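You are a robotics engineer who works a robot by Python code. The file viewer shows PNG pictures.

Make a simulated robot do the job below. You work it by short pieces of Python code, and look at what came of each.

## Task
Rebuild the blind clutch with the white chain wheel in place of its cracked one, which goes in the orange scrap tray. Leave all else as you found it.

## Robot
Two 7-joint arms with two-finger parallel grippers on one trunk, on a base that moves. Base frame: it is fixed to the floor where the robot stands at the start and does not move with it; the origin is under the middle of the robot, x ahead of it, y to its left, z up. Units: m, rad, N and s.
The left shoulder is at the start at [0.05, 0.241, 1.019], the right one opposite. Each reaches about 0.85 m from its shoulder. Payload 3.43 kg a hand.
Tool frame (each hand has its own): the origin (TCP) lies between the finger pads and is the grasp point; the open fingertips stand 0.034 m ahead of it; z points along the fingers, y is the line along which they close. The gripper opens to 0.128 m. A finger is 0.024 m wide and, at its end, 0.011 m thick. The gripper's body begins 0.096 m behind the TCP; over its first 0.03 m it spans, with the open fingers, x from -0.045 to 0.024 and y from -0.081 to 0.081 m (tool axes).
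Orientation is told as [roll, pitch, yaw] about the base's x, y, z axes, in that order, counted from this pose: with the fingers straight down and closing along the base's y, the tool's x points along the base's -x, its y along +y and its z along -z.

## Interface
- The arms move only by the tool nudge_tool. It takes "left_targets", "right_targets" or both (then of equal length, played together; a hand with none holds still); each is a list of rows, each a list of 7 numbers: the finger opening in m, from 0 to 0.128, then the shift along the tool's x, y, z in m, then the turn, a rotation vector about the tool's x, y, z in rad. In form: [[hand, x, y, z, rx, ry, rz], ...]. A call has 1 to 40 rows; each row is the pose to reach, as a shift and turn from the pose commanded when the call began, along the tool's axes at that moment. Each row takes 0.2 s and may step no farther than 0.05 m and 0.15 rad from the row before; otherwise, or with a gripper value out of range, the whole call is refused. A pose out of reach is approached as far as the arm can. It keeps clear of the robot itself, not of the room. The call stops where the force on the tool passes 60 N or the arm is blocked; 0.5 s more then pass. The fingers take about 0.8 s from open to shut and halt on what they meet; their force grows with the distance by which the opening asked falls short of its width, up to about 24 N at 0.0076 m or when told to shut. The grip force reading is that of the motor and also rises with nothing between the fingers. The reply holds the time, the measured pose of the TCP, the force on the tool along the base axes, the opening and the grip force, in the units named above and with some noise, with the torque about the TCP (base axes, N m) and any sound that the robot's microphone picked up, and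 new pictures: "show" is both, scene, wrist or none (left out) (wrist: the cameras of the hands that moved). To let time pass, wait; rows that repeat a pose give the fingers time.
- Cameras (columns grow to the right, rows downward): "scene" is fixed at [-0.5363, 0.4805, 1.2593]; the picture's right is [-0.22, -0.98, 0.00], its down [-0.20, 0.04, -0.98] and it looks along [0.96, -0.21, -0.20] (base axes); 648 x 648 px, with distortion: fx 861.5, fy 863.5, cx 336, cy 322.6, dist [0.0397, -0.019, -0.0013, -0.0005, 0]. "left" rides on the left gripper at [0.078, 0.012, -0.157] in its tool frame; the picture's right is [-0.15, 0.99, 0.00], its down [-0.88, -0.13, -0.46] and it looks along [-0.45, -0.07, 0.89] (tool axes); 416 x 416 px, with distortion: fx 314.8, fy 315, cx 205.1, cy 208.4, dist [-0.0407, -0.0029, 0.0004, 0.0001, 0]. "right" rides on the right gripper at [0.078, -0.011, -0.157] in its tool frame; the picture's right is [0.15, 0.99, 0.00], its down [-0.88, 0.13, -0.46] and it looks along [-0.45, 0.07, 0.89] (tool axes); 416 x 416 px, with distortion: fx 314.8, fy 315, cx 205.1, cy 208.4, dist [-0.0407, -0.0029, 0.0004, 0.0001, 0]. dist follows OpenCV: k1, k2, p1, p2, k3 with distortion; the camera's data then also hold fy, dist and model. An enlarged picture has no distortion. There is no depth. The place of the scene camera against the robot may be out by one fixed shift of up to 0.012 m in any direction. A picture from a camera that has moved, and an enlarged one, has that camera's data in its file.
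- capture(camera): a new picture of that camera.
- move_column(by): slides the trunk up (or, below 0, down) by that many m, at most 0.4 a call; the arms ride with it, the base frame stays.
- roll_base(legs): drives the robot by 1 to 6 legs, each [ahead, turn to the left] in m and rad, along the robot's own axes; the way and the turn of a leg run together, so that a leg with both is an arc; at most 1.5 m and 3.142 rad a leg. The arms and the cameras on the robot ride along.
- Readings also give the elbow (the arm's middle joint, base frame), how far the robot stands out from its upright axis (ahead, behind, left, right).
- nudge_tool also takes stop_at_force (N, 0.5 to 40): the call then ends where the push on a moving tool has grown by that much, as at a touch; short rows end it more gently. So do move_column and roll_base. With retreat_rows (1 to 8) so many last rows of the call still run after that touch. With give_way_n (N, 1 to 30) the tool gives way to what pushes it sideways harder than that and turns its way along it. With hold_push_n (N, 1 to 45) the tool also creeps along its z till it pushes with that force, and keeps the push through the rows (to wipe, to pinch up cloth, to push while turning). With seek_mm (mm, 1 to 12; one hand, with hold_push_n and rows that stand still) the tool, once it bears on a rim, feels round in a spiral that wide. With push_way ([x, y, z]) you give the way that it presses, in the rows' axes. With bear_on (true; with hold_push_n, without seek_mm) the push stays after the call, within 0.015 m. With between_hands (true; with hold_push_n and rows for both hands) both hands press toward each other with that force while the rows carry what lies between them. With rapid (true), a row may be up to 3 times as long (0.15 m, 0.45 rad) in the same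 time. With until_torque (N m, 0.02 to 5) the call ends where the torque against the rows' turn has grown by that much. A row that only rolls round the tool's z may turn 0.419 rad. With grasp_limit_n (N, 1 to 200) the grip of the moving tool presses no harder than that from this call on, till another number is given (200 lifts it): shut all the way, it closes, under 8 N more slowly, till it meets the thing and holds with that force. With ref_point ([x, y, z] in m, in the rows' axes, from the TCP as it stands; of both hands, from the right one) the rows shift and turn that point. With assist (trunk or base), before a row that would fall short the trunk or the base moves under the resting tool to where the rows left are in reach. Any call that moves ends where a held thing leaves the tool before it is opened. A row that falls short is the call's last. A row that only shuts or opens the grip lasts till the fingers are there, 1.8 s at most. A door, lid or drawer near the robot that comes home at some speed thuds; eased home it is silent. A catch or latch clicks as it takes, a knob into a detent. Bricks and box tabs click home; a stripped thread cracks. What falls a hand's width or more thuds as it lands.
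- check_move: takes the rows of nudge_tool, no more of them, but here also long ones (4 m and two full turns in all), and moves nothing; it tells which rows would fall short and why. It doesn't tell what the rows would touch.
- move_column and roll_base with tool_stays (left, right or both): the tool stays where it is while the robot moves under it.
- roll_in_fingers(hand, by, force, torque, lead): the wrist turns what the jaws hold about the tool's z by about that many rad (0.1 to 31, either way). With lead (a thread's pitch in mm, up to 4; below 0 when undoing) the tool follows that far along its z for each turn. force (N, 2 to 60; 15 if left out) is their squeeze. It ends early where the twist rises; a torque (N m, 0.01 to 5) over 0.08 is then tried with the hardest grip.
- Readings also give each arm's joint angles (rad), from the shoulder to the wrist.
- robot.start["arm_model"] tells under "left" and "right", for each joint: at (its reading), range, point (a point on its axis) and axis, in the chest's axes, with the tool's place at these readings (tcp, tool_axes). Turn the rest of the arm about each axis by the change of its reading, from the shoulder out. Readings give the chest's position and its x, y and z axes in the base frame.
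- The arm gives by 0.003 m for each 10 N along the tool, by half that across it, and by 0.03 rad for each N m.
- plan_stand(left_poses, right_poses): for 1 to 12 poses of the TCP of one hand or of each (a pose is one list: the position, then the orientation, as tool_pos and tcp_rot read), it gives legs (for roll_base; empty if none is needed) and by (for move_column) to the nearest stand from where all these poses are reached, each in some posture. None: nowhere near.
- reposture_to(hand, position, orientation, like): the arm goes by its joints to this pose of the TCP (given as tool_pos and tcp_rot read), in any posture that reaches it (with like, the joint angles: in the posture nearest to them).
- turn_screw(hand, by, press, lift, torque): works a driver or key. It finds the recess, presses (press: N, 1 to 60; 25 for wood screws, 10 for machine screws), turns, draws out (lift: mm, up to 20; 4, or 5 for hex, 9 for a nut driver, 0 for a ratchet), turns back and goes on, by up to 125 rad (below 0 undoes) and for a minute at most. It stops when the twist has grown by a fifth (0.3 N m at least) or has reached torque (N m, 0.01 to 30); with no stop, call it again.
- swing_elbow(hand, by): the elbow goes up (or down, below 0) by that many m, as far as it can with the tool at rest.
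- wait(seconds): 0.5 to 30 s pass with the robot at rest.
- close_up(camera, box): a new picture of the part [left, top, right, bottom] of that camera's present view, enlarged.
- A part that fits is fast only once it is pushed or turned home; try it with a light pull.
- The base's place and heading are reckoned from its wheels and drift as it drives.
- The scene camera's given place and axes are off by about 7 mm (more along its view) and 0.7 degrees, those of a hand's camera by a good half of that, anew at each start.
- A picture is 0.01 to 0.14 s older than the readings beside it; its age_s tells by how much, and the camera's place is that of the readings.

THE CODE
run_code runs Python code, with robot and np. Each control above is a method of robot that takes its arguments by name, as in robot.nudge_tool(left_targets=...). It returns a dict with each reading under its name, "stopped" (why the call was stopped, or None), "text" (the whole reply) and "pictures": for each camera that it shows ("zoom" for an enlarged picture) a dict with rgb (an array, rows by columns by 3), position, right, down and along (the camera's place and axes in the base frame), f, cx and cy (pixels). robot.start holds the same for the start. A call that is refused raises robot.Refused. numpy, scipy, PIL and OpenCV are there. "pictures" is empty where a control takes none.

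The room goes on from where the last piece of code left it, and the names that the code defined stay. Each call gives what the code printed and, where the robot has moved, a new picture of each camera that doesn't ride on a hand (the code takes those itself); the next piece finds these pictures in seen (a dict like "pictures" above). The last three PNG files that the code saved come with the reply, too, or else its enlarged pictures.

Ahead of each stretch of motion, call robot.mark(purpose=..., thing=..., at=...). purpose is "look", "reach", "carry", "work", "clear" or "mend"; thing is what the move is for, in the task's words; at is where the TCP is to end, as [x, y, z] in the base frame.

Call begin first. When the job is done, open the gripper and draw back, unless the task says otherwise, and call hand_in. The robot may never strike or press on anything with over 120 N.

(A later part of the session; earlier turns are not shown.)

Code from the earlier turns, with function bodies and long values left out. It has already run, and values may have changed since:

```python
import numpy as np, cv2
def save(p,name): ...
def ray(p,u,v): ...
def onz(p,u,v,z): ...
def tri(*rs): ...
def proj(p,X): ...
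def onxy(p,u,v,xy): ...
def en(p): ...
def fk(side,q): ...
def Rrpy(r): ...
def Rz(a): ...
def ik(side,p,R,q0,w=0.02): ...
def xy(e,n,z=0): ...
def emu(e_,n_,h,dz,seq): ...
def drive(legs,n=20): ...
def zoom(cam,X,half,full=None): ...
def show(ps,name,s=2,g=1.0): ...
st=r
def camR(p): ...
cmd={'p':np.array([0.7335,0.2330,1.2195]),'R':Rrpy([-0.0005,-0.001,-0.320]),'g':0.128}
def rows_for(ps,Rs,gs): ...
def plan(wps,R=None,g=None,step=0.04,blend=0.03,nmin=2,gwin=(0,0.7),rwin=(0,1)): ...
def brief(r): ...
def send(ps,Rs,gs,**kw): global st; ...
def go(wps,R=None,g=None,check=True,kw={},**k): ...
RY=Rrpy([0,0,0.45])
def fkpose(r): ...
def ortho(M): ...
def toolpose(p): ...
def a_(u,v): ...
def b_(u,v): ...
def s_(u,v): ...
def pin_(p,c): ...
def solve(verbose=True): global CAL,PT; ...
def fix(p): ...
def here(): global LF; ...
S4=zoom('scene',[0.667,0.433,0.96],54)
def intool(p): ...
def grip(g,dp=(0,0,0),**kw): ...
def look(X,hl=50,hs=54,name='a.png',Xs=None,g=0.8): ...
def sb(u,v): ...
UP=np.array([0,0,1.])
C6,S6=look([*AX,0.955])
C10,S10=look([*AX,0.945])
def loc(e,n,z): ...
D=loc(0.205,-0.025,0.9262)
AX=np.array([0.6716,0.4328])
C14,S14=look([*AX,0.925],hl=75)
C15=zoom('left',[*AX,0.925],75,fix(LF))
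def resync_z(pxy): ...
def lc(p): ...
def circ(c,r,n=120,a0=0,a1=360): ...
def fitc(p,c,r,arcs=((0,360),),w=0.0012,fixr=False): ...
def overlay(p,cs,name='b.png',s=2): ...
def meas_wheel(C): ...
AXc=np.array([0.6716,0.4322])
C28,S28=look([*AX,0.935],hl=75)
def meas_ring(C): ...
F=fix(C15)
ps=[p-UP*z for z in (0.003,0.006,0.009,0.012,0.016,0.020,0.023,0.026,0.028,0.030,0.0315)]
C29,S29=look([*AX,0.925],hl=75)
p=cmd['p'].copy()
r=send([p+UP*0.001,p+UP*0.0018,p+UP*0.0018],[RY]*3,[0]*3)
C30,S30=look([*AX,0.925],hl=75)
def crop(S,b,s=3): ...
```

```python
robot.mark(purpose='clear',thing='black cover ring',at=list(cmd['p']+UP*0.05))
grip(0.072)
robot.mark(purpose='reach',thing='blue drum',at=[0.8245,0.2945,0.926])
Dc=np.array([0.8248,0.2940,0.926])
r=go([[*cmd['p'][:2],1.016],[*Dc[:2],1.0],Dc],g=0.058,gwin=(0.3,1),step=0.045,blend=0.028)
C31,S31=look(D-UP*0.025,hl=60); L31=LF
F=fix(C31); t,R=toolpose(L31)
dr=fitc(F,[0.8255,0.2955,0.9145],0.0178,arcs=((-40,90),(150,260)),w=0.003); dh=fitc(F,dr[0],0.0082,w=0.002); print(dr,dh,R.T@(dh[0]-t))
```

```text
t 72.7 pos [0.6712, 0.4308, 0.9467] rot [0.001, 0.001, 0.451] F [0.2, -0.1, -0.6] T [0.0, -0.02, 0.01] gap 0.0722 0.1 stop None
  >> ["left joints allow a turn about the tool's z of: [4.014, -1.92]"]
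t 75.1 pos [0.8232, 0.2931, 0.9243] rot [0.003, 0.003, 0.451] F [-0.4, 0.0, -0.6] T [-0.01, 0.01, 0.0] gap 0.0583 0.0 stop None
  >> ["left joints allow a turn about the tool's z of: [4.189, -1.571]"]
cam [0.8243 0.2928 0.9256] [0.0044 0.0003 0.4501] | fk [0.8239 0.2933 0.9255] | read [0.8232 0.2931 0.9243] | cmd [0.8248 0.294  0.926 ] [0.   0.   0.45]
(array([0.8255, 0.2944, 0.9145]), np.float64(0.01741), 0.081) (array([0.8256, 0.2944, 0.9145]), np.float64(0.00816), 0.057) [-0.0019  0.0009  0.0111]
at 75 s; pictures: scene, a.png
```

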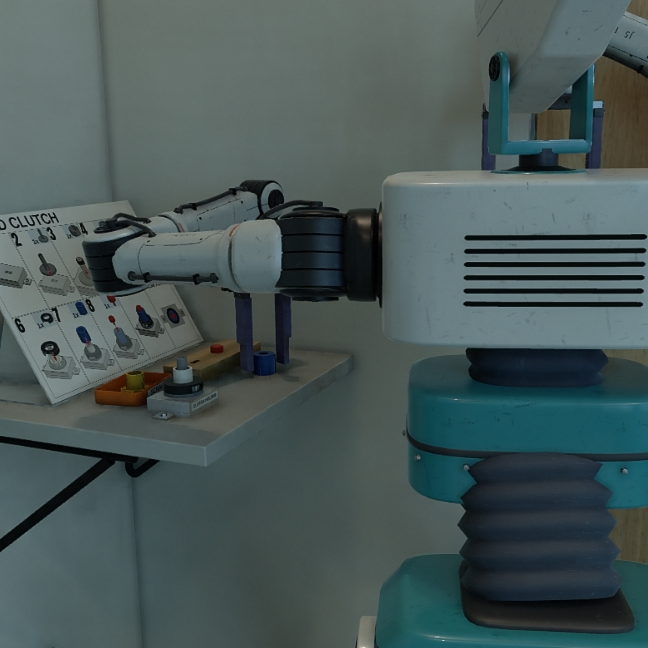

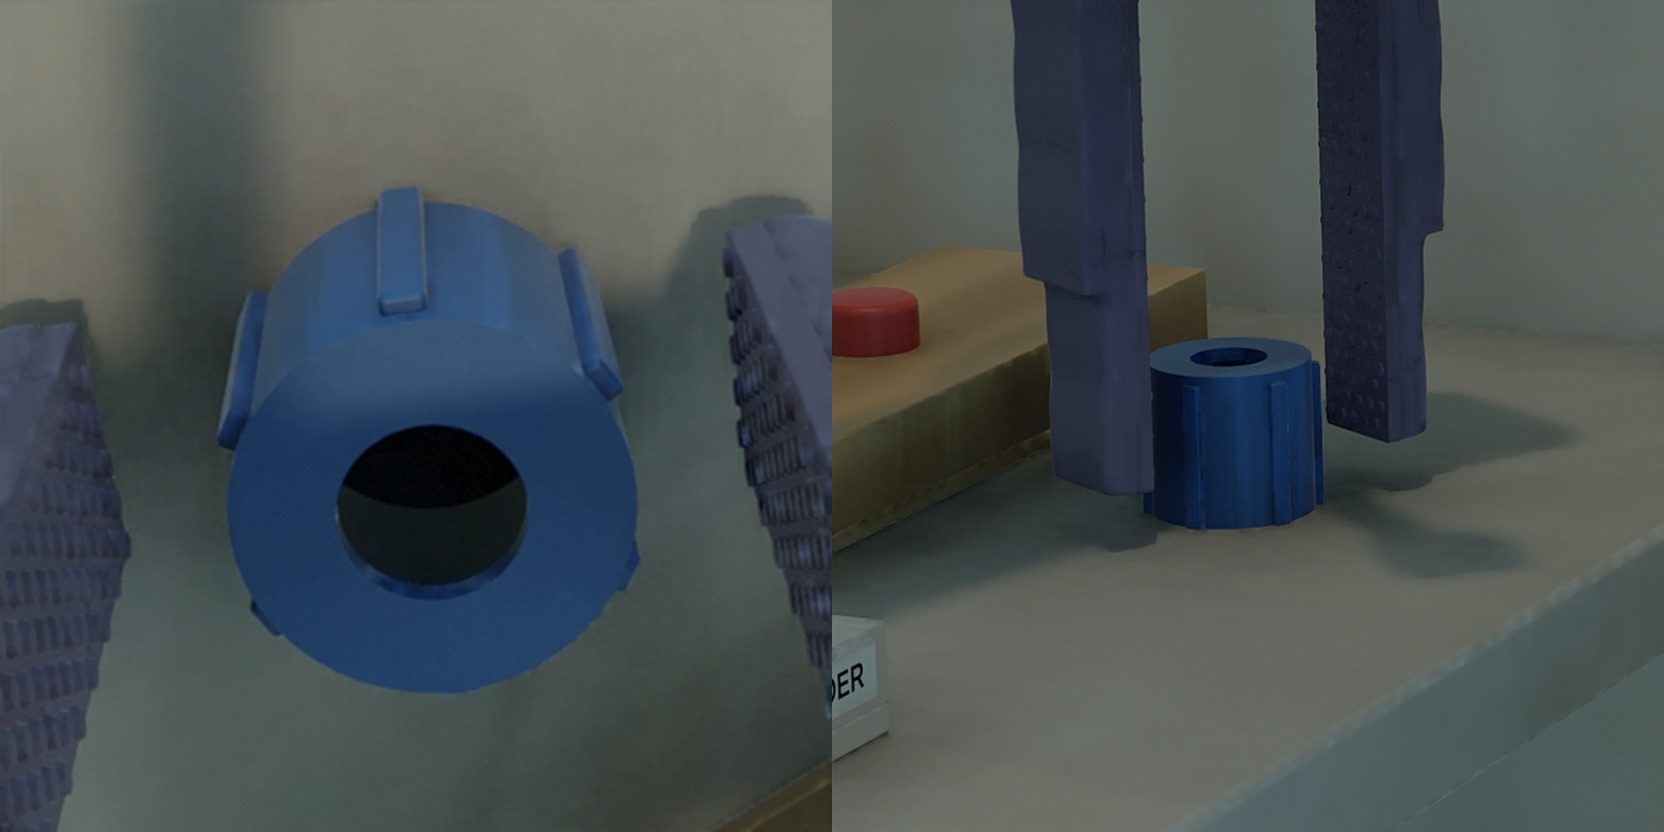

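```python
cmd['R']=Rrpy([0.001,0.0005,0.4505])
p=cmd['p']+RY@np.array([-0.0012,0.0007,0])
send([p,p],[RY,RY],[0.044,0])
drumGrip2=here()
assert 0.03<st['left_finger_gap']<0.04
robot.mark(purpose='carry',thing='blue drum onto the white wheel',at=[*AX,0.965])
AXc=np.array([0.6716,0.4326])
r=go([[*p[:2],1.018],[*AXc,1.026],[*AXc,0.987]],step=0.04,blend=0.024)
C32,S32=look([*AX,0.955],hl=70); L32=LF
def meas_drum(C):
    F=fix(C); t,R=toolpose(C)
    a=fitc(F,t+R@np.array([0,0,0.0108]),0.0174,arcs=((-20,70),(160,250)),w=0.002)
    s=fitc(F,[*AX,0.9205],0.0279,arcs=((120,150),(255,285)),w=0.002)
    d2=fitc(F,[*s[0][:2],0.9026],0.0279,arcs=((160,240),),w=0.0015,fixr=True)
    print('drum',a,'ring',s,'disc',d2,'diff',a[0]-s[0]); overlay(F,[a[:2],s[:2],d2[:2]])
meas_drum(C32)
```

```text
t 76.5 pos [0.823, 0.2949, 0.9258] rot [0.003, 0.003, 0.451] F [-1.1, 0.6, -1.3] T [0.0, 0.03, 0.02] gap 0.0348 24.4 stop None
  >> ["left joints allow a turn about the tool's z of: [4.189, -1.571]"]
cam [0.8247 0.2961 0.9252] [0.0042 0.0006 0.4497] | fk [0.8249 0.2951 0.9253] | read [0.823  0.2949 0.9258] | cmd [0.8256 0.2952 0.926 ] [0.   0.   0.45]
t 79.2 pos [0.6702, 0.432, 0.9865] rot [0.003, 0.001, 0.451] F [0.0, -0.3, -1.0] T [-0.02, -0.01, -0.04] gap 0.0348 23.9 stop None
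  >> ["left joints allow a turn about the tool's z of: [4.014, -1.745]"]
cam [0.672  0.4312 0.987 ] [ 0.0006 -0.001   0.4516] | fk [0.6713 0.4315 0.9868] | read [0.6702 0.432  0.9865] | cmd [0.6716 0.4326 0.987 ] [0.   0.   0.45]
drum (array([0.6725, 0.4315, 0.9762]), np.float64(0.01736), 0.049) ring (array([0.6713, 0.432 , 0.9205]), np.float64(0.02755), 0.09) disc (array([0.6724, 0.4324, 0.9026]), 0.0279, 0.034) diff [ 0.0012 -0.0005  0.0557]
at 79 s; pictures: scene, a.png, b.png
```

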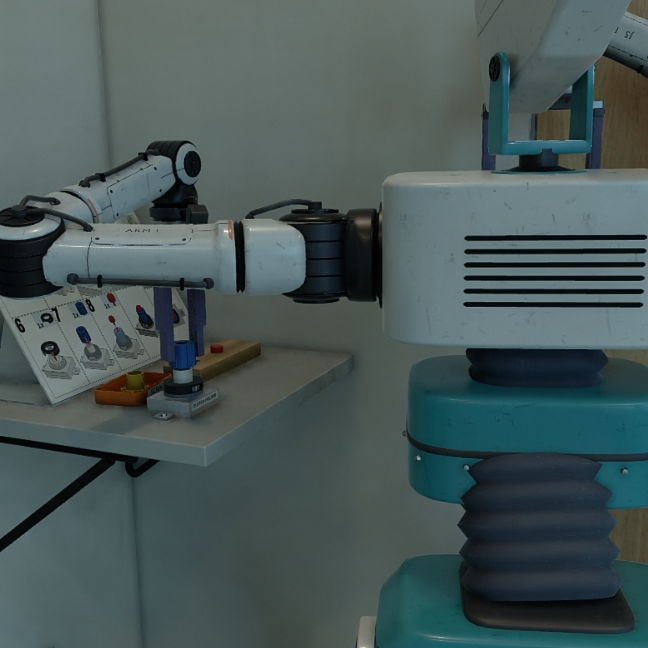

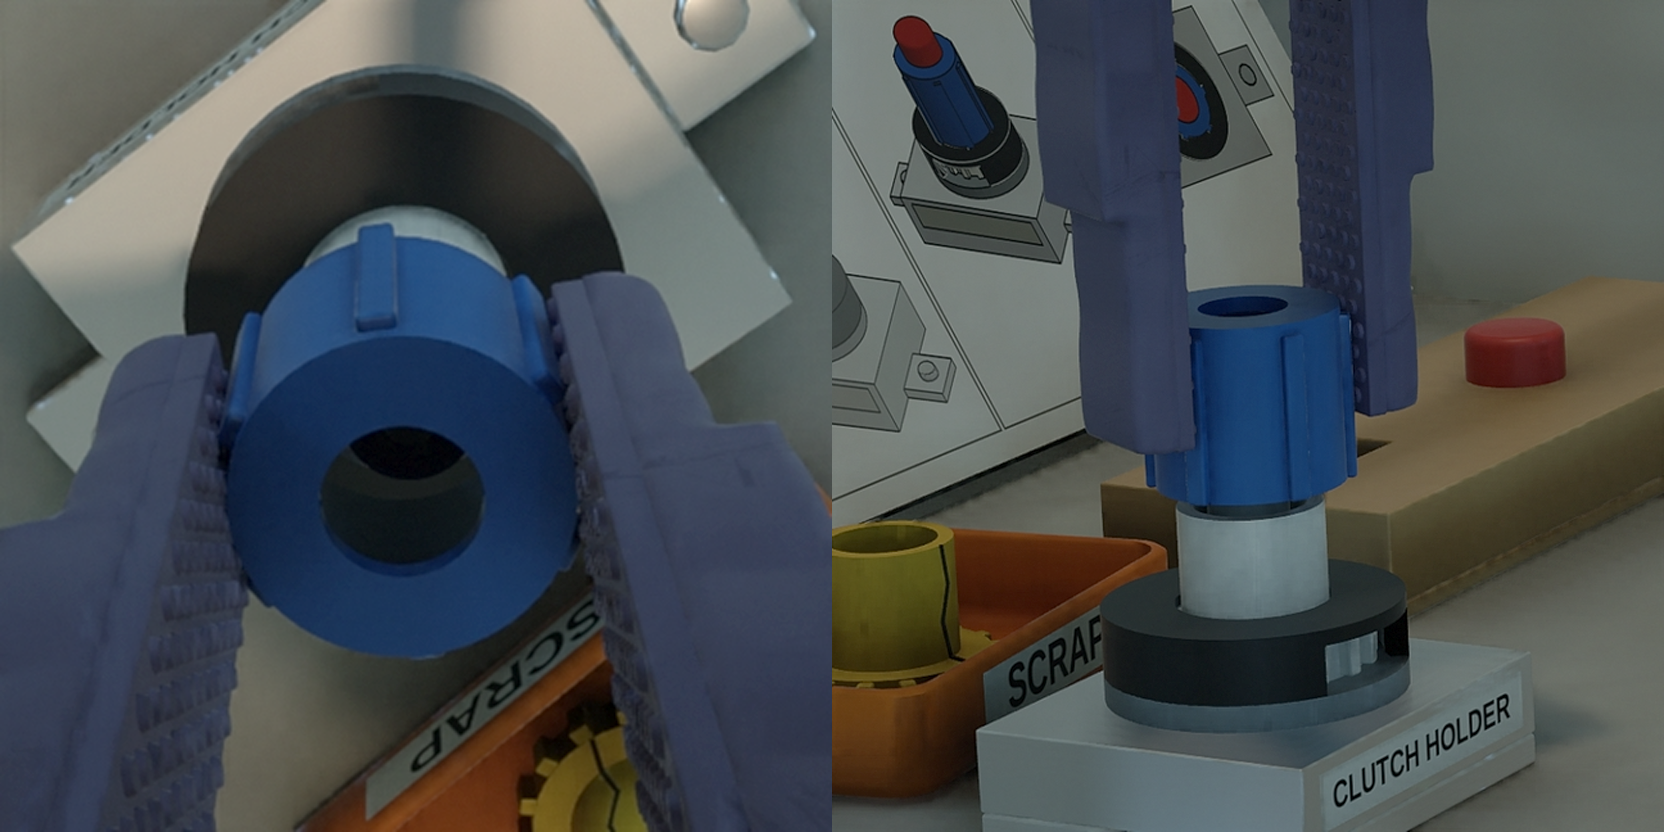

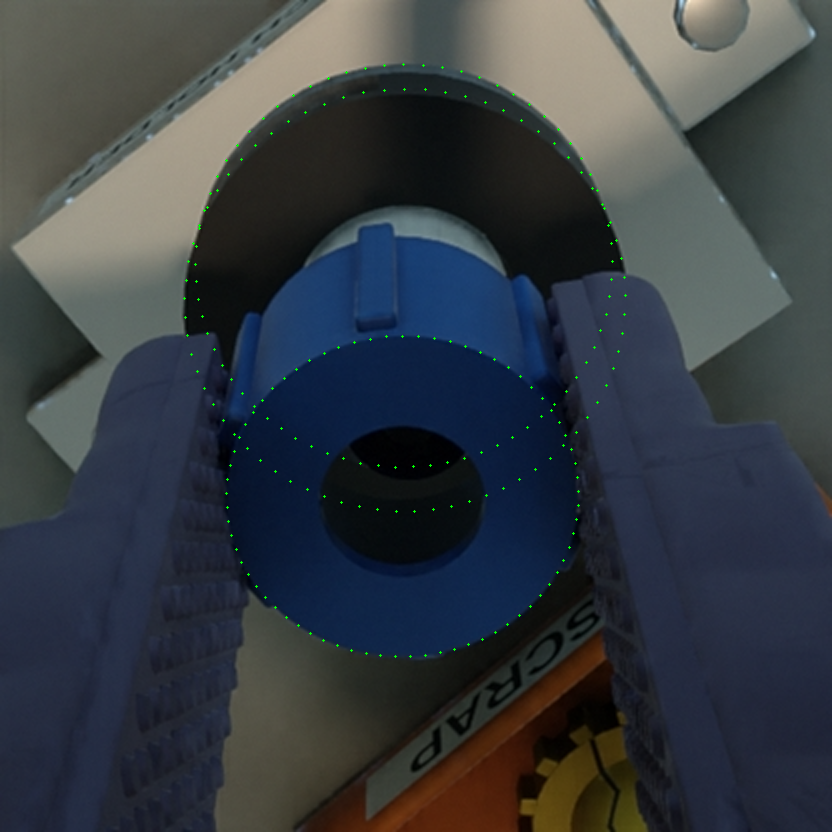

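```python
p=cmd['p']+np.array([-0.0005,0.0003,0])
ps=[p-UP*z for z in (0.002,0.005,0.008,0.012,0.015,0.018,0.020,0.022,0.024,0.0255)]
r=send(ps,[RY]*len(ps),[0]*len(ps),stop_at_force=6)
if r['stopped']: resync_z(p)
C33,S33=look([*AX,0.945]); L33=LF
show([crop(S,(220,250,460,530),2) for S in (S10,S33)],'b.png',s=1.5,g=0.6)
```

```text
t 81.7 pos [0.6712, 0.4316, 0.9644] rot [0.003, 0.001, 0.451] F [-0.6, 1.3, 0.2] T [-0.01, 0.0, 0.01] gap 0.0348 23.8 stop stopped in row 10 (left hand): the force on the tool changed by as much as was asked; the commanded pose now lies on the row's line, as far along as the tool got
  >> ["left joints allow a turn about the tool's z of: [4.014, -1.745]", "stopped in row 10 (left hand): the force on the tool changed by as much as was asked; the commanded pose now lies on the row's line, as far along as the tool got"]
cam [0.6712 0.4319 0.9656] [ 0.002  -0.0001  0.4491] | fk [0.671  0.4323 0.9654] | read [0.6712 0.4316 0.9644] | cmd [0.6712 0.4316 0.9644] [0.   0.   0.45]
cam [0.6712 0.4319 0.9656] [ 0.002  -0.0001  0.4491] | fk [0.671  0.4323 0.9654] | read [0.6712 0.4316 0.9644] | cmd [0.6711 0.4329 0.9651] [0.   0.   0.45]
at 82 s; pictures: scene, a.png, b.png
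```

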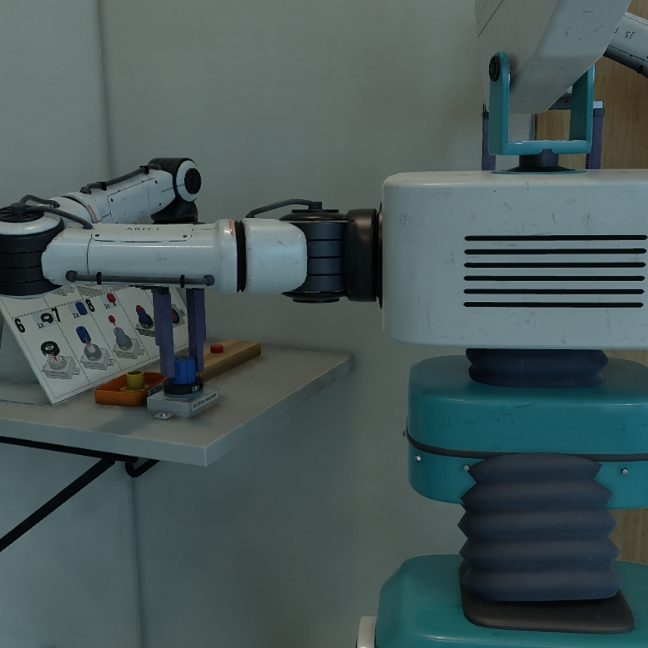

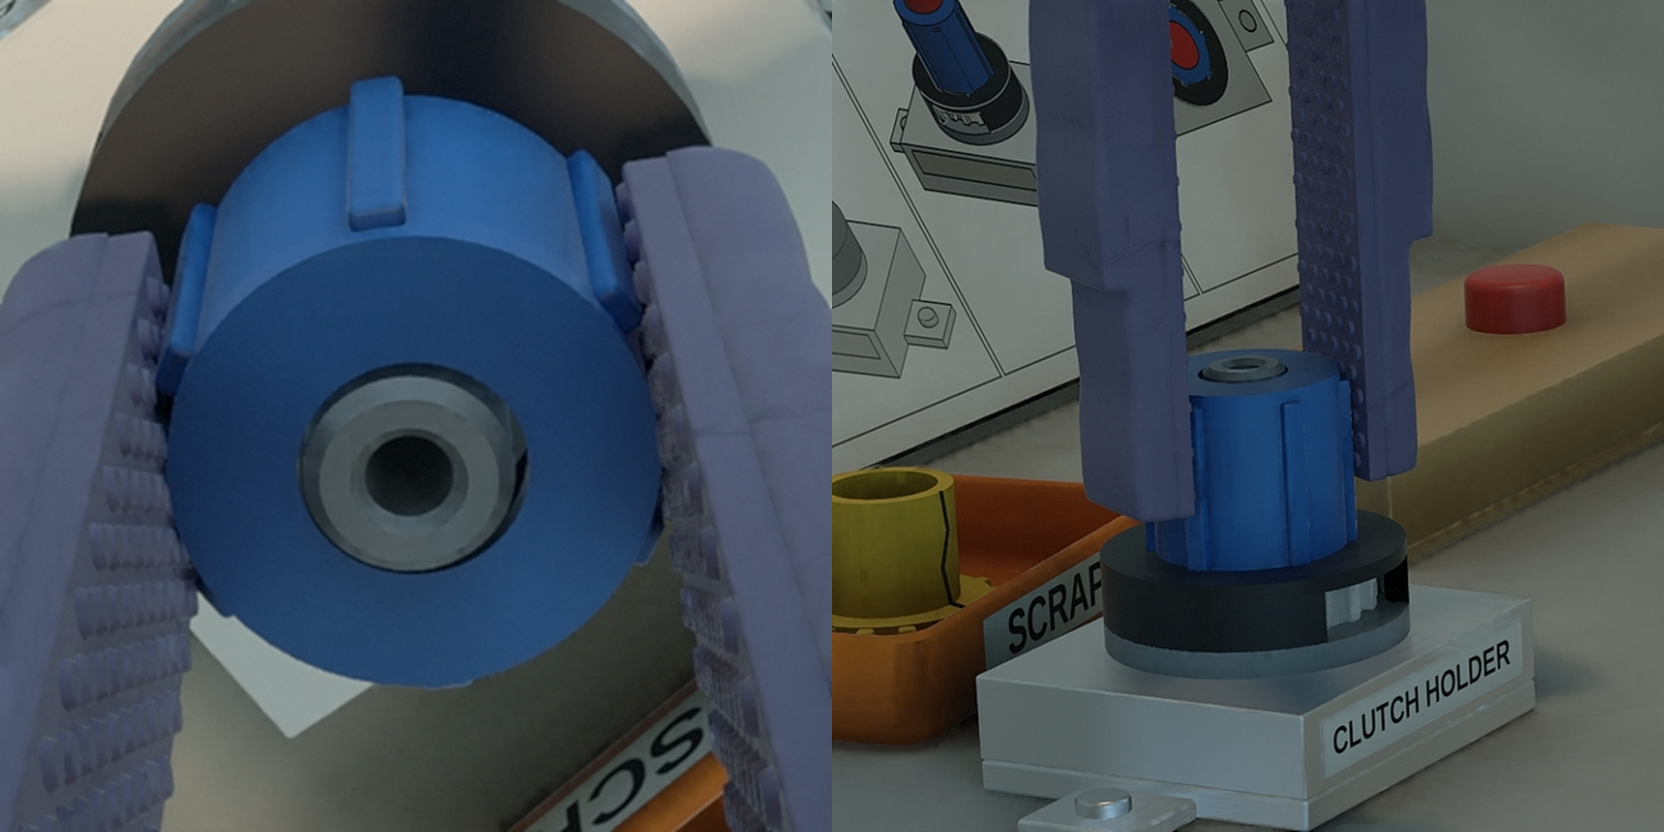

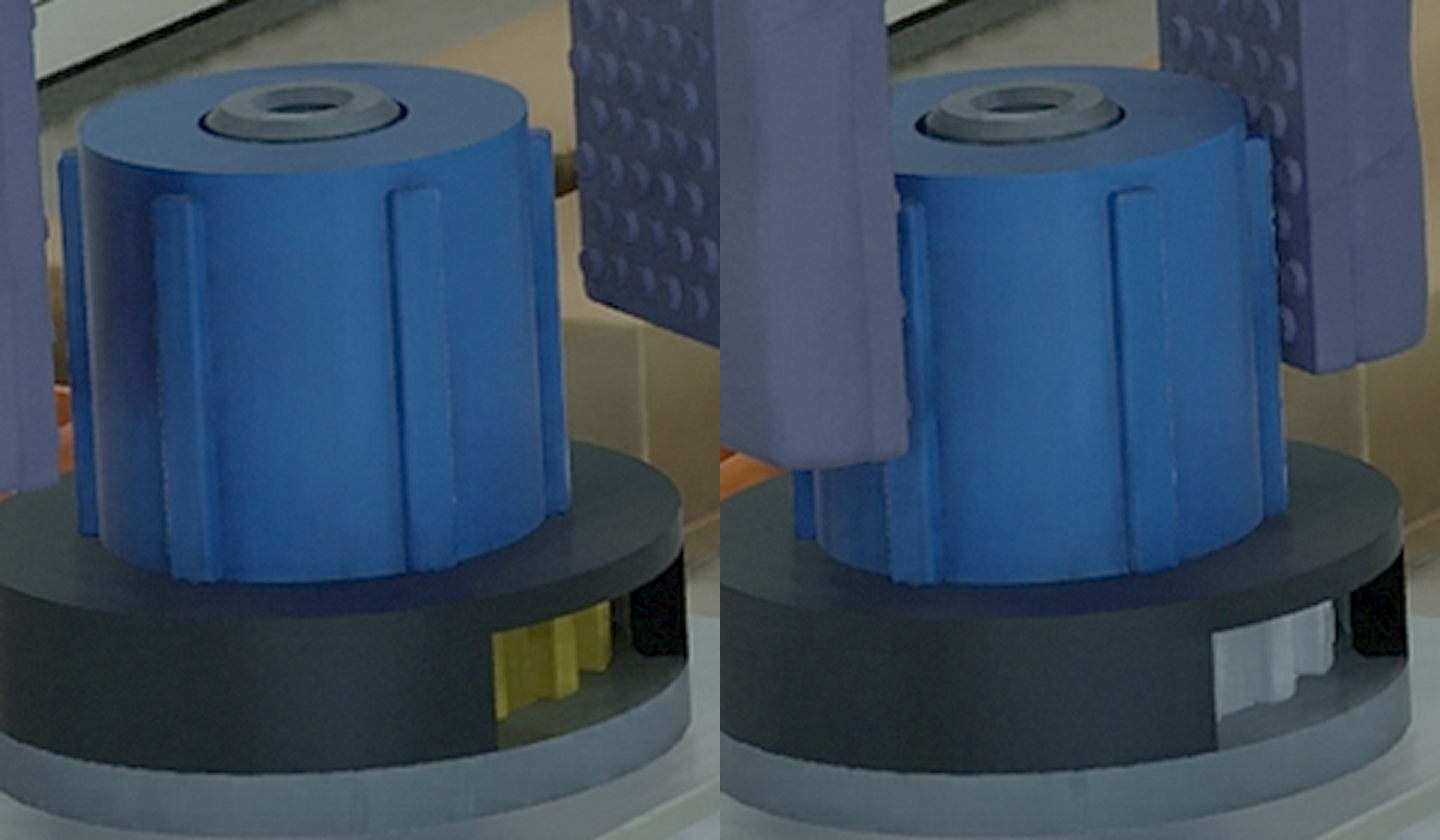

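```python
robot.mark(purpose='clear',thing='blue drum',at=list(cmd['p']+UP*0.04))
grip(0.050)
robot.mark(purpose='reach',thing='red pin',at=[0.8935,0.3655,0.9405])
Pc=np.array([0.8933,0.3655,0.9408])
r=go([[*cmd['p'][:2],1.018],[*Pc[:2],1.0],Pc],g=0.042,gwin=(0.35,1),step=0.045,blend=0.028)
C34,S34=look([*Pc[:2],0.912]); L34=LF
F=fix(C34); t,R=toolpose(L34)
pr=fitc(F,[0.8935,0.365,0.9145],0.011,arcs=((-60,110),),w=0.003); print(pr,R.T@(pr[0]-t))
```

```text
t 82.3 pos [0.6711, 0.4316, 0.9649] rot [0.003, 0.003, 0.451] F [-0.5, 0.4, -0.3] T [0.0, 0.02, 0.04] gap 0.0495 0.1 stop None
  >> ["left joints allow a turn about the tool's z of: [4.014, -1.745]"]
t 84.7 pos [0.8919, 0.3662, 0.9396] rot [0.001, 0.001, 0.451] F [-0.2, 0.0, -0.4] T [-0.01, -0.02, 0.0] gap 0.0416 0.0 stop None
  >> ["left joints allow a turn about the tool's z of: [3.84, -1.92]"]
cam [0.8905 0.3665 0.9403] [0.0013 0.0001 0.4508] | fk [0.8917 0.3663 0.9399] | read [0.8919 0.3662 0.9396] | cmd [0.8933 0.3655 0.9408] [0.   0.   0.45]
(array([0.8923, 0.3655, 0.9145]), np.float64(0.01076), 0.002) [-0.0012 -0.0017  0.0258]
at 85 s; pictures: scene, a.png
```

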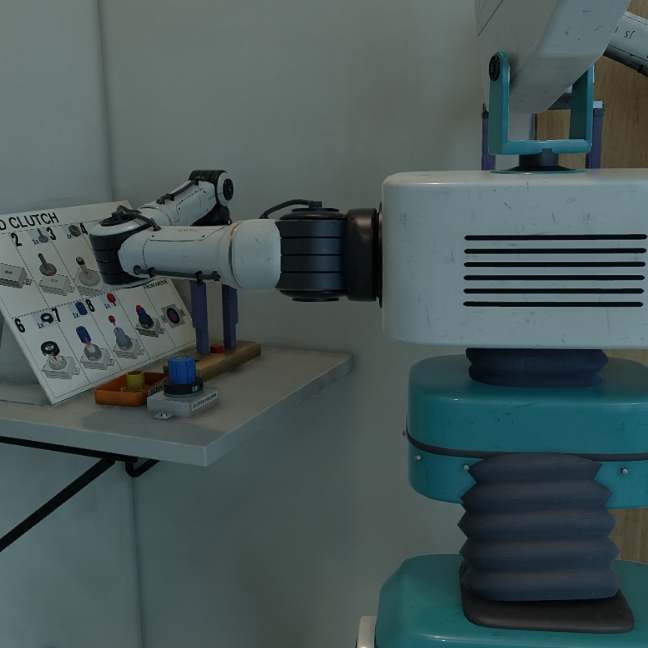

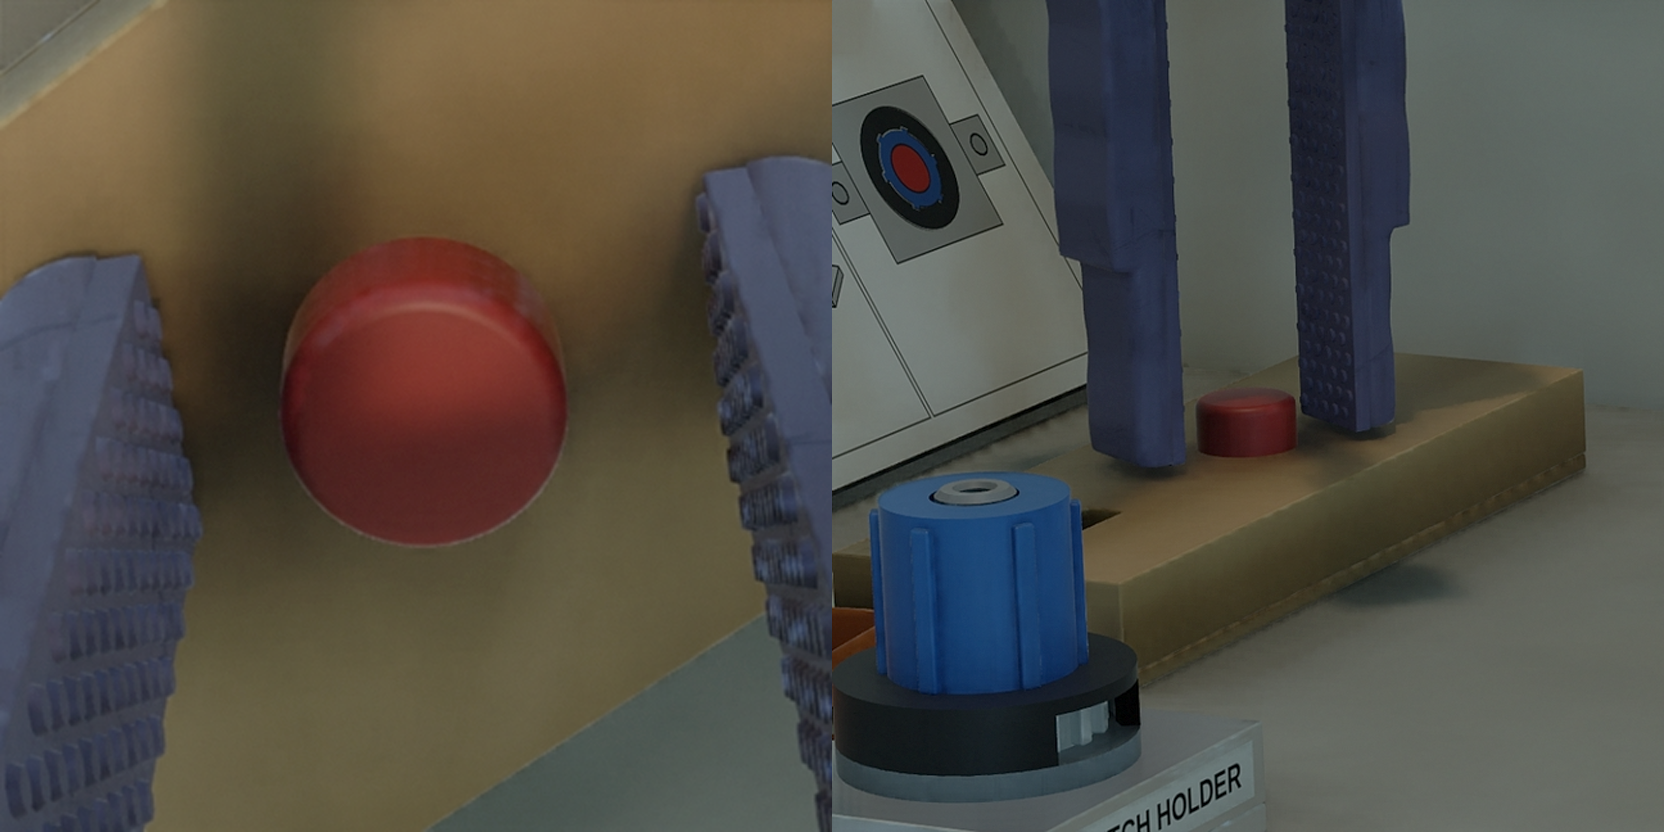

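```python
p=cmd['p']+RY@np.array([-0.0009,-0.0014,-0.0002])
send([p,p],[RY,RY],[0.030,0])
here()
assert 0.018<st['left_finger_gap']<0.024
robot.mark(purpose='carry',thing='red pin into the spindle',at=[*AX,0.990])
AXc=np.array([0.6720,0.4330])
r=go([[*p[:2],1.025],[*AXc,1.032],[*AXc,1.014]],step=0.04,blend=0.045)
C35,S35=look([*AX,0.965]); L35=LF
def meas_pin(C):
    F=fix(C); t,R=toolpose(C)
    a=fitc(F,t+R@np.array([0,0,0.0262]),0.0108,arcs=((-25,80),),w=0.002,fixr=True)
    b=fitc(F,a[0]-UP*0.009,0.0109,arcs=((165,245),),w=0.0015,fixr=True)
    s=fitc(F,[*AX,0.9538],0.0174,arcs=((135,265),),w=0.0015,fixr=True)
    print('pin',a,b,'drum',s,'diff',a[0]-s[0],b[0]-s[0]); overlay(F,[a[:2],b[:2],s[:2]])
meas_pin(C6); meas_pin(C35)
```

```text
t 85.5 pos [0.895, 0.3654, 0.9401] rot [0.001, 0.001, 0.451] F [0.5, 0.1, 0.2] T [0.03, 0.01, 0.01] gap 0.0207 24.2 stop None
  >> ["left joints allow a turn about the tool's z of: [3.84, -1.92]"]
cam [0.895  0.365  0.9405] [ 0.0012 -0.0036  0.4496] | fk [0.8931 0.3645 0.9405] | read [0.895  0.3654 0.9401] | cmd [0.8947 0.3646 0.941 ] [0.   0.   0.45]
t 87.9 pos [0.6736, 0.4312, 1.0128] rot [0.001, 0.001, 0.451] F [1.1, -1.0, -1.1] T [-0.02, -0.01, -0.04] gap 0.0207 24.2 stop None
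  >> ["left joints allow a turn about the tool's z of: [4.014, -1.745]"]
cam [0.6747 0.4316 1.0124] [ 0.0015 -0.0004  0.4476] | fk [0.6751 0.4314 1.0129] | read [0.6736 0.4312 1.0128] | cmd [0.672 0.433 1.014] [0.   0.   0.45]
pin (array([0.6715, 0.4334, 0.9688]), 0.0108, 0.056) (array([0.6711, 0.4333, 0.9598]), 0.0109, 0.033) drum (array([0.6711, 0.4332, 0.9538]), 0.0174, 0.04) diff [0.0004 0.0002 0.015 ] [0.     0.0002 0.006 ]
pin (array([0.6753, 0.4319, 0.9862]), 0.0108, 0.077) (array([0.6749, 0.4317, 0.9772]), 0.0109, 0.041) drum (array([0.6715, 0.433 , 0.9538]), 0.0174, 0.098) diff [ 0.0038 -0.0011  0.0324] [ 0.0034 -0.0013  0.0234]
at 88 s; pictures: scene, a.png, b.png
```

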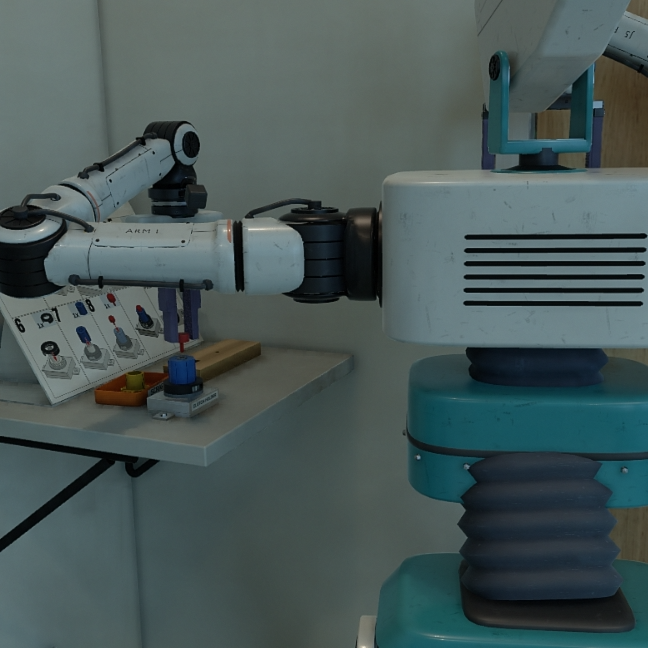

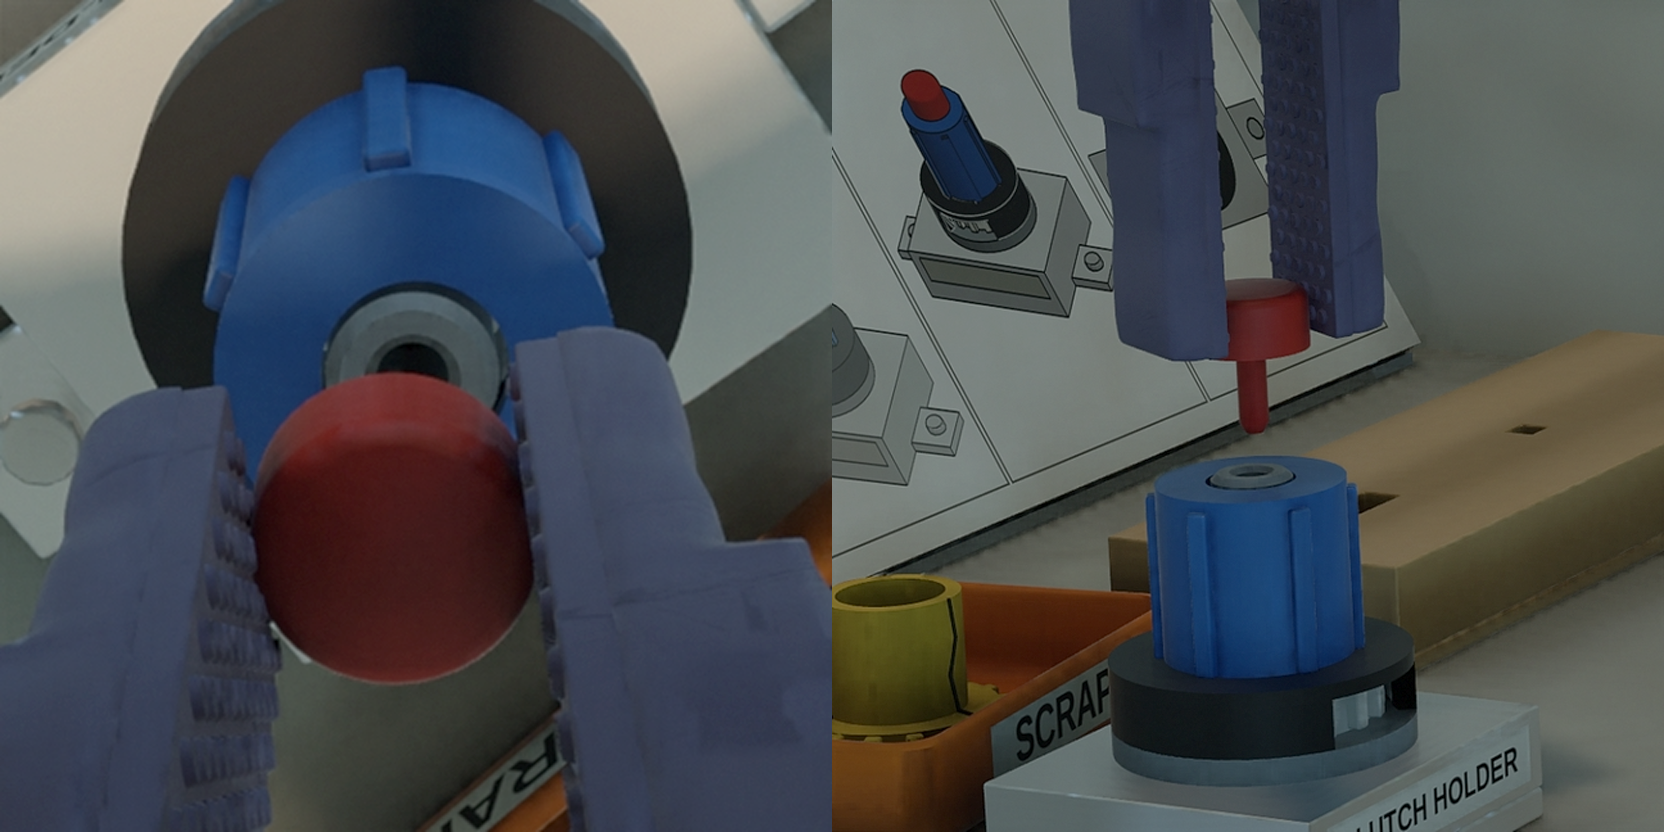

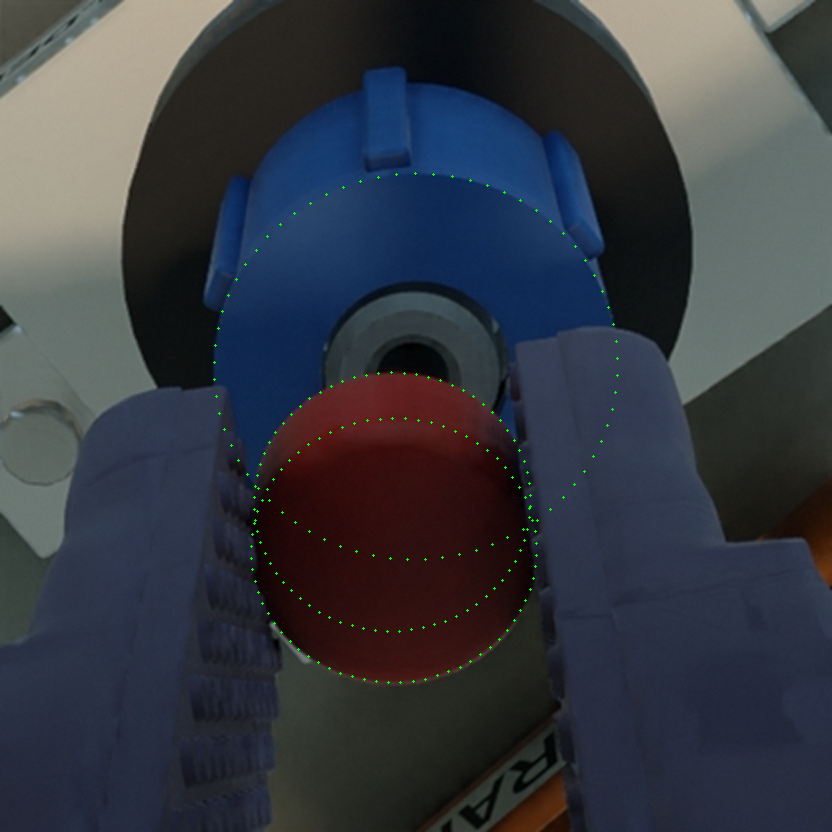

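```python
p=cmd['p']+np.array([-0.0025,0.0009,-0.0045])
r=go([p],step=0.004)
C36,S36=look([*AX,0.965]); L36=LF
meas_pin(C36)
```

```text
t 88.6 pos [0.6699, 0.4328, 1.0082] rot [0.003, -0.001, 0.451] F [0.5, -0.3, -0.4] T [0.01, 0.0, 0.01] gap 0.0207 24.1 stop None
  >> ["left joints allow a turn about the tool's z of: [4.014, -1.745]"]
cam [0.6711 0.4335 1.0081] [ 0.0009 -0.0002  0.4497] | fk [0.6717 0.4333 1.0083] | read [0.6699 0.4328 1.0082] | cmd [0.6695 0.4339 1.0095] [0.   0.   0.45]
pin (array([0.6719, 0.434 , 0.9819]), 0.0108, 0.058) (array([0.6714, 0.4336, 0.9729]), 0.0109, 0.044) drum (array([0.6718, 0.4331, 0.9538]), 0.0174, 0.044) diff [0.0001 0.0008 0.0281] [-0.0004  0.0004  0.0191]
at 89 s; pictures: scene, a.png, b.png
```

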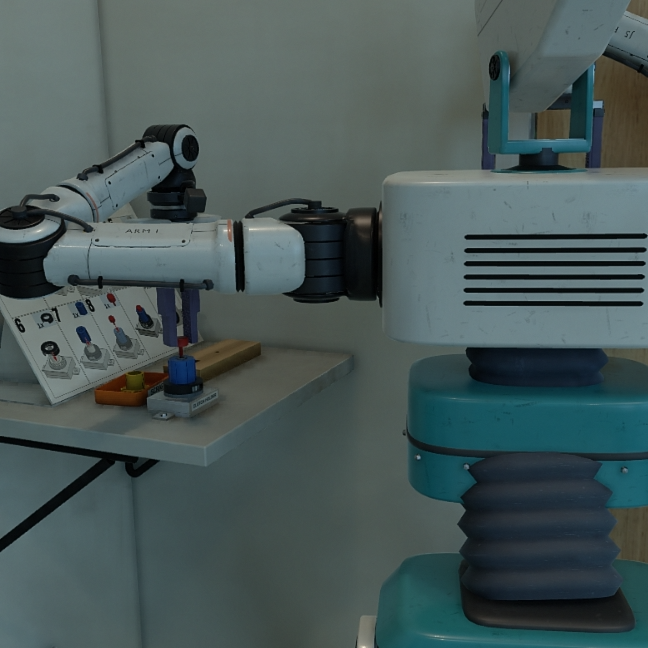

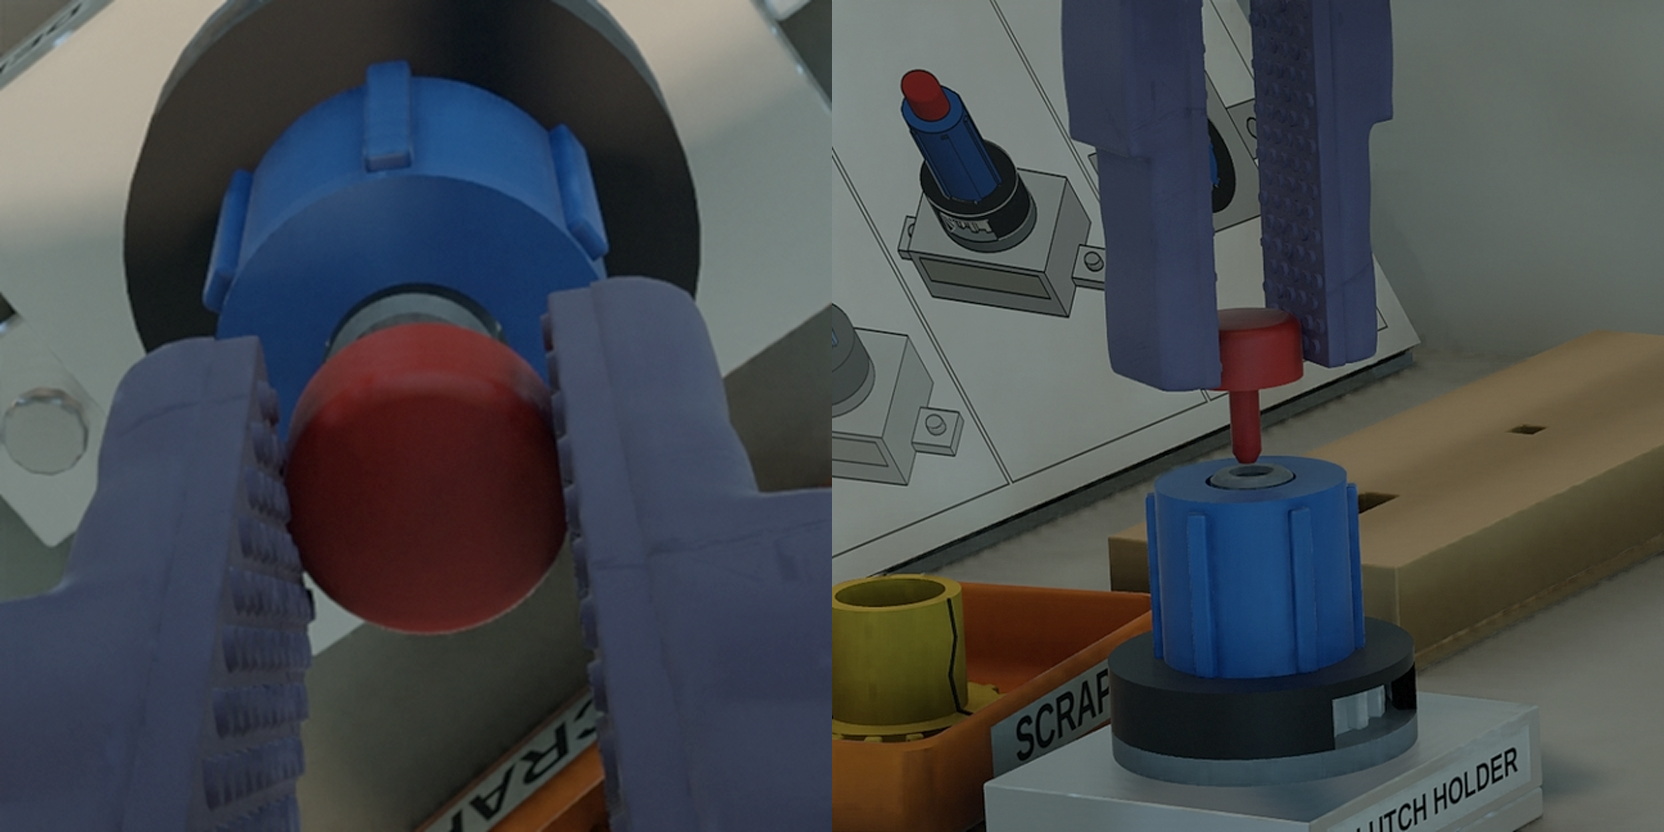

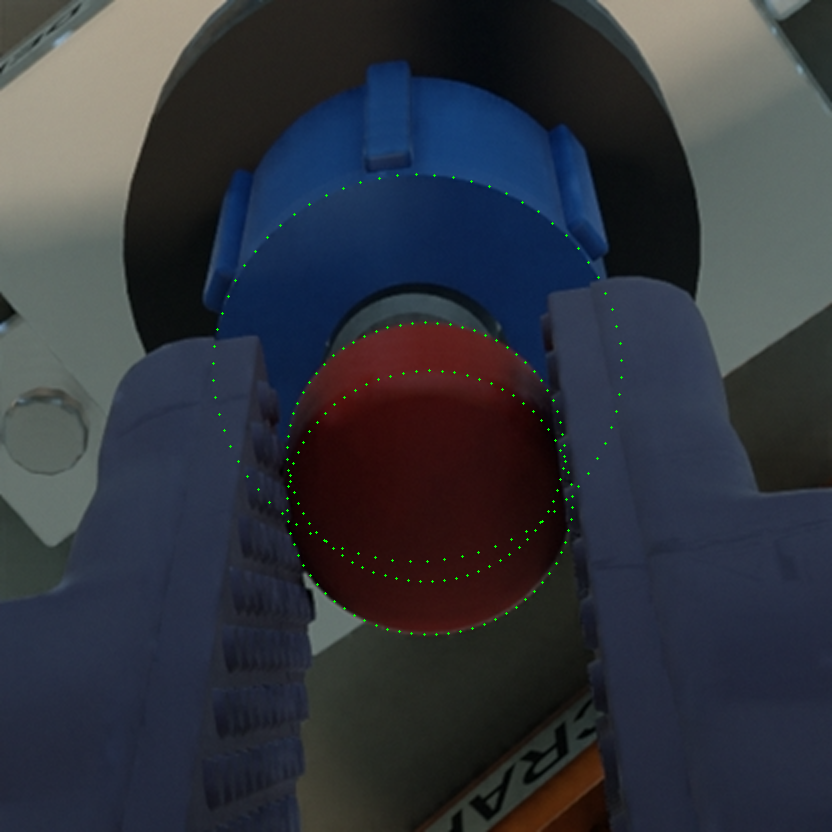

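```python
robot.mark(purpose='work',thing='red pin: press it home in the spindle',at=[*AX,0.990])
p=cmd['p']+np.array([0.0008,-0.0009,0])
ps=[p-UP*z for z in (0.002,0.004,0.007,0.010,0.013,0.016,0.018,0.020,0.022,0.024,0.025)]
r=send(ps,[RY]*len(ps),[0]*len(ps),stop_at_force=14)
if r['stopped']: resync_z(p)
C37,S37=look([*AX,0.96]); L37=LF
S37b=zoom('scene',[0.667,0.433,0.96],54)
show([crop(S,(230,230,420,370),3) for S in (S4,S37b)],'b.png',s=1.4,g=0.6)
```

```text
t 91.7 pos [0.6695, 0.4327, 0.9899] rot [0.001, -0.008, 0.452] F [2.6, -0.9, 1.6] T [0.02, -0.09, 0.05] gap 0.0207 23.4 stop stopped in row 11 (left hand): the force on the tool changed by as much as was asked; the commanded pose now lies on the row's line, as far along as the tool got
  >> ["left joints allow a turn about the tool's z of: [4.014, -1.745]", 'heard: snap', "stopped in row 11 (left hand): the force on the tool changed by as much as was asked; the commanded pose now lies on the row's line, as far along as the tool got"]
cam [0.671  0.432  0.9896] [-0.0006 -0.0085  0.4522] | fk [0.6712 0.4326 0.9902] | read [0.6695 0.4327 0.9899] | cmd [0.6695 0.4327 0.9899] [0.   0.   0.45]
cam [0.671  0.432  0.9896] [-0.0006 -0.0085  0.4522] | fk [0.6712 0.4326 0.9902] | read [0.6695 0.4327 0.9899] | cmd [0.6703 0.433  0.9899] [0.   0.   0.45]
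at 92 s; pictures: scene, a.png, b.png
```

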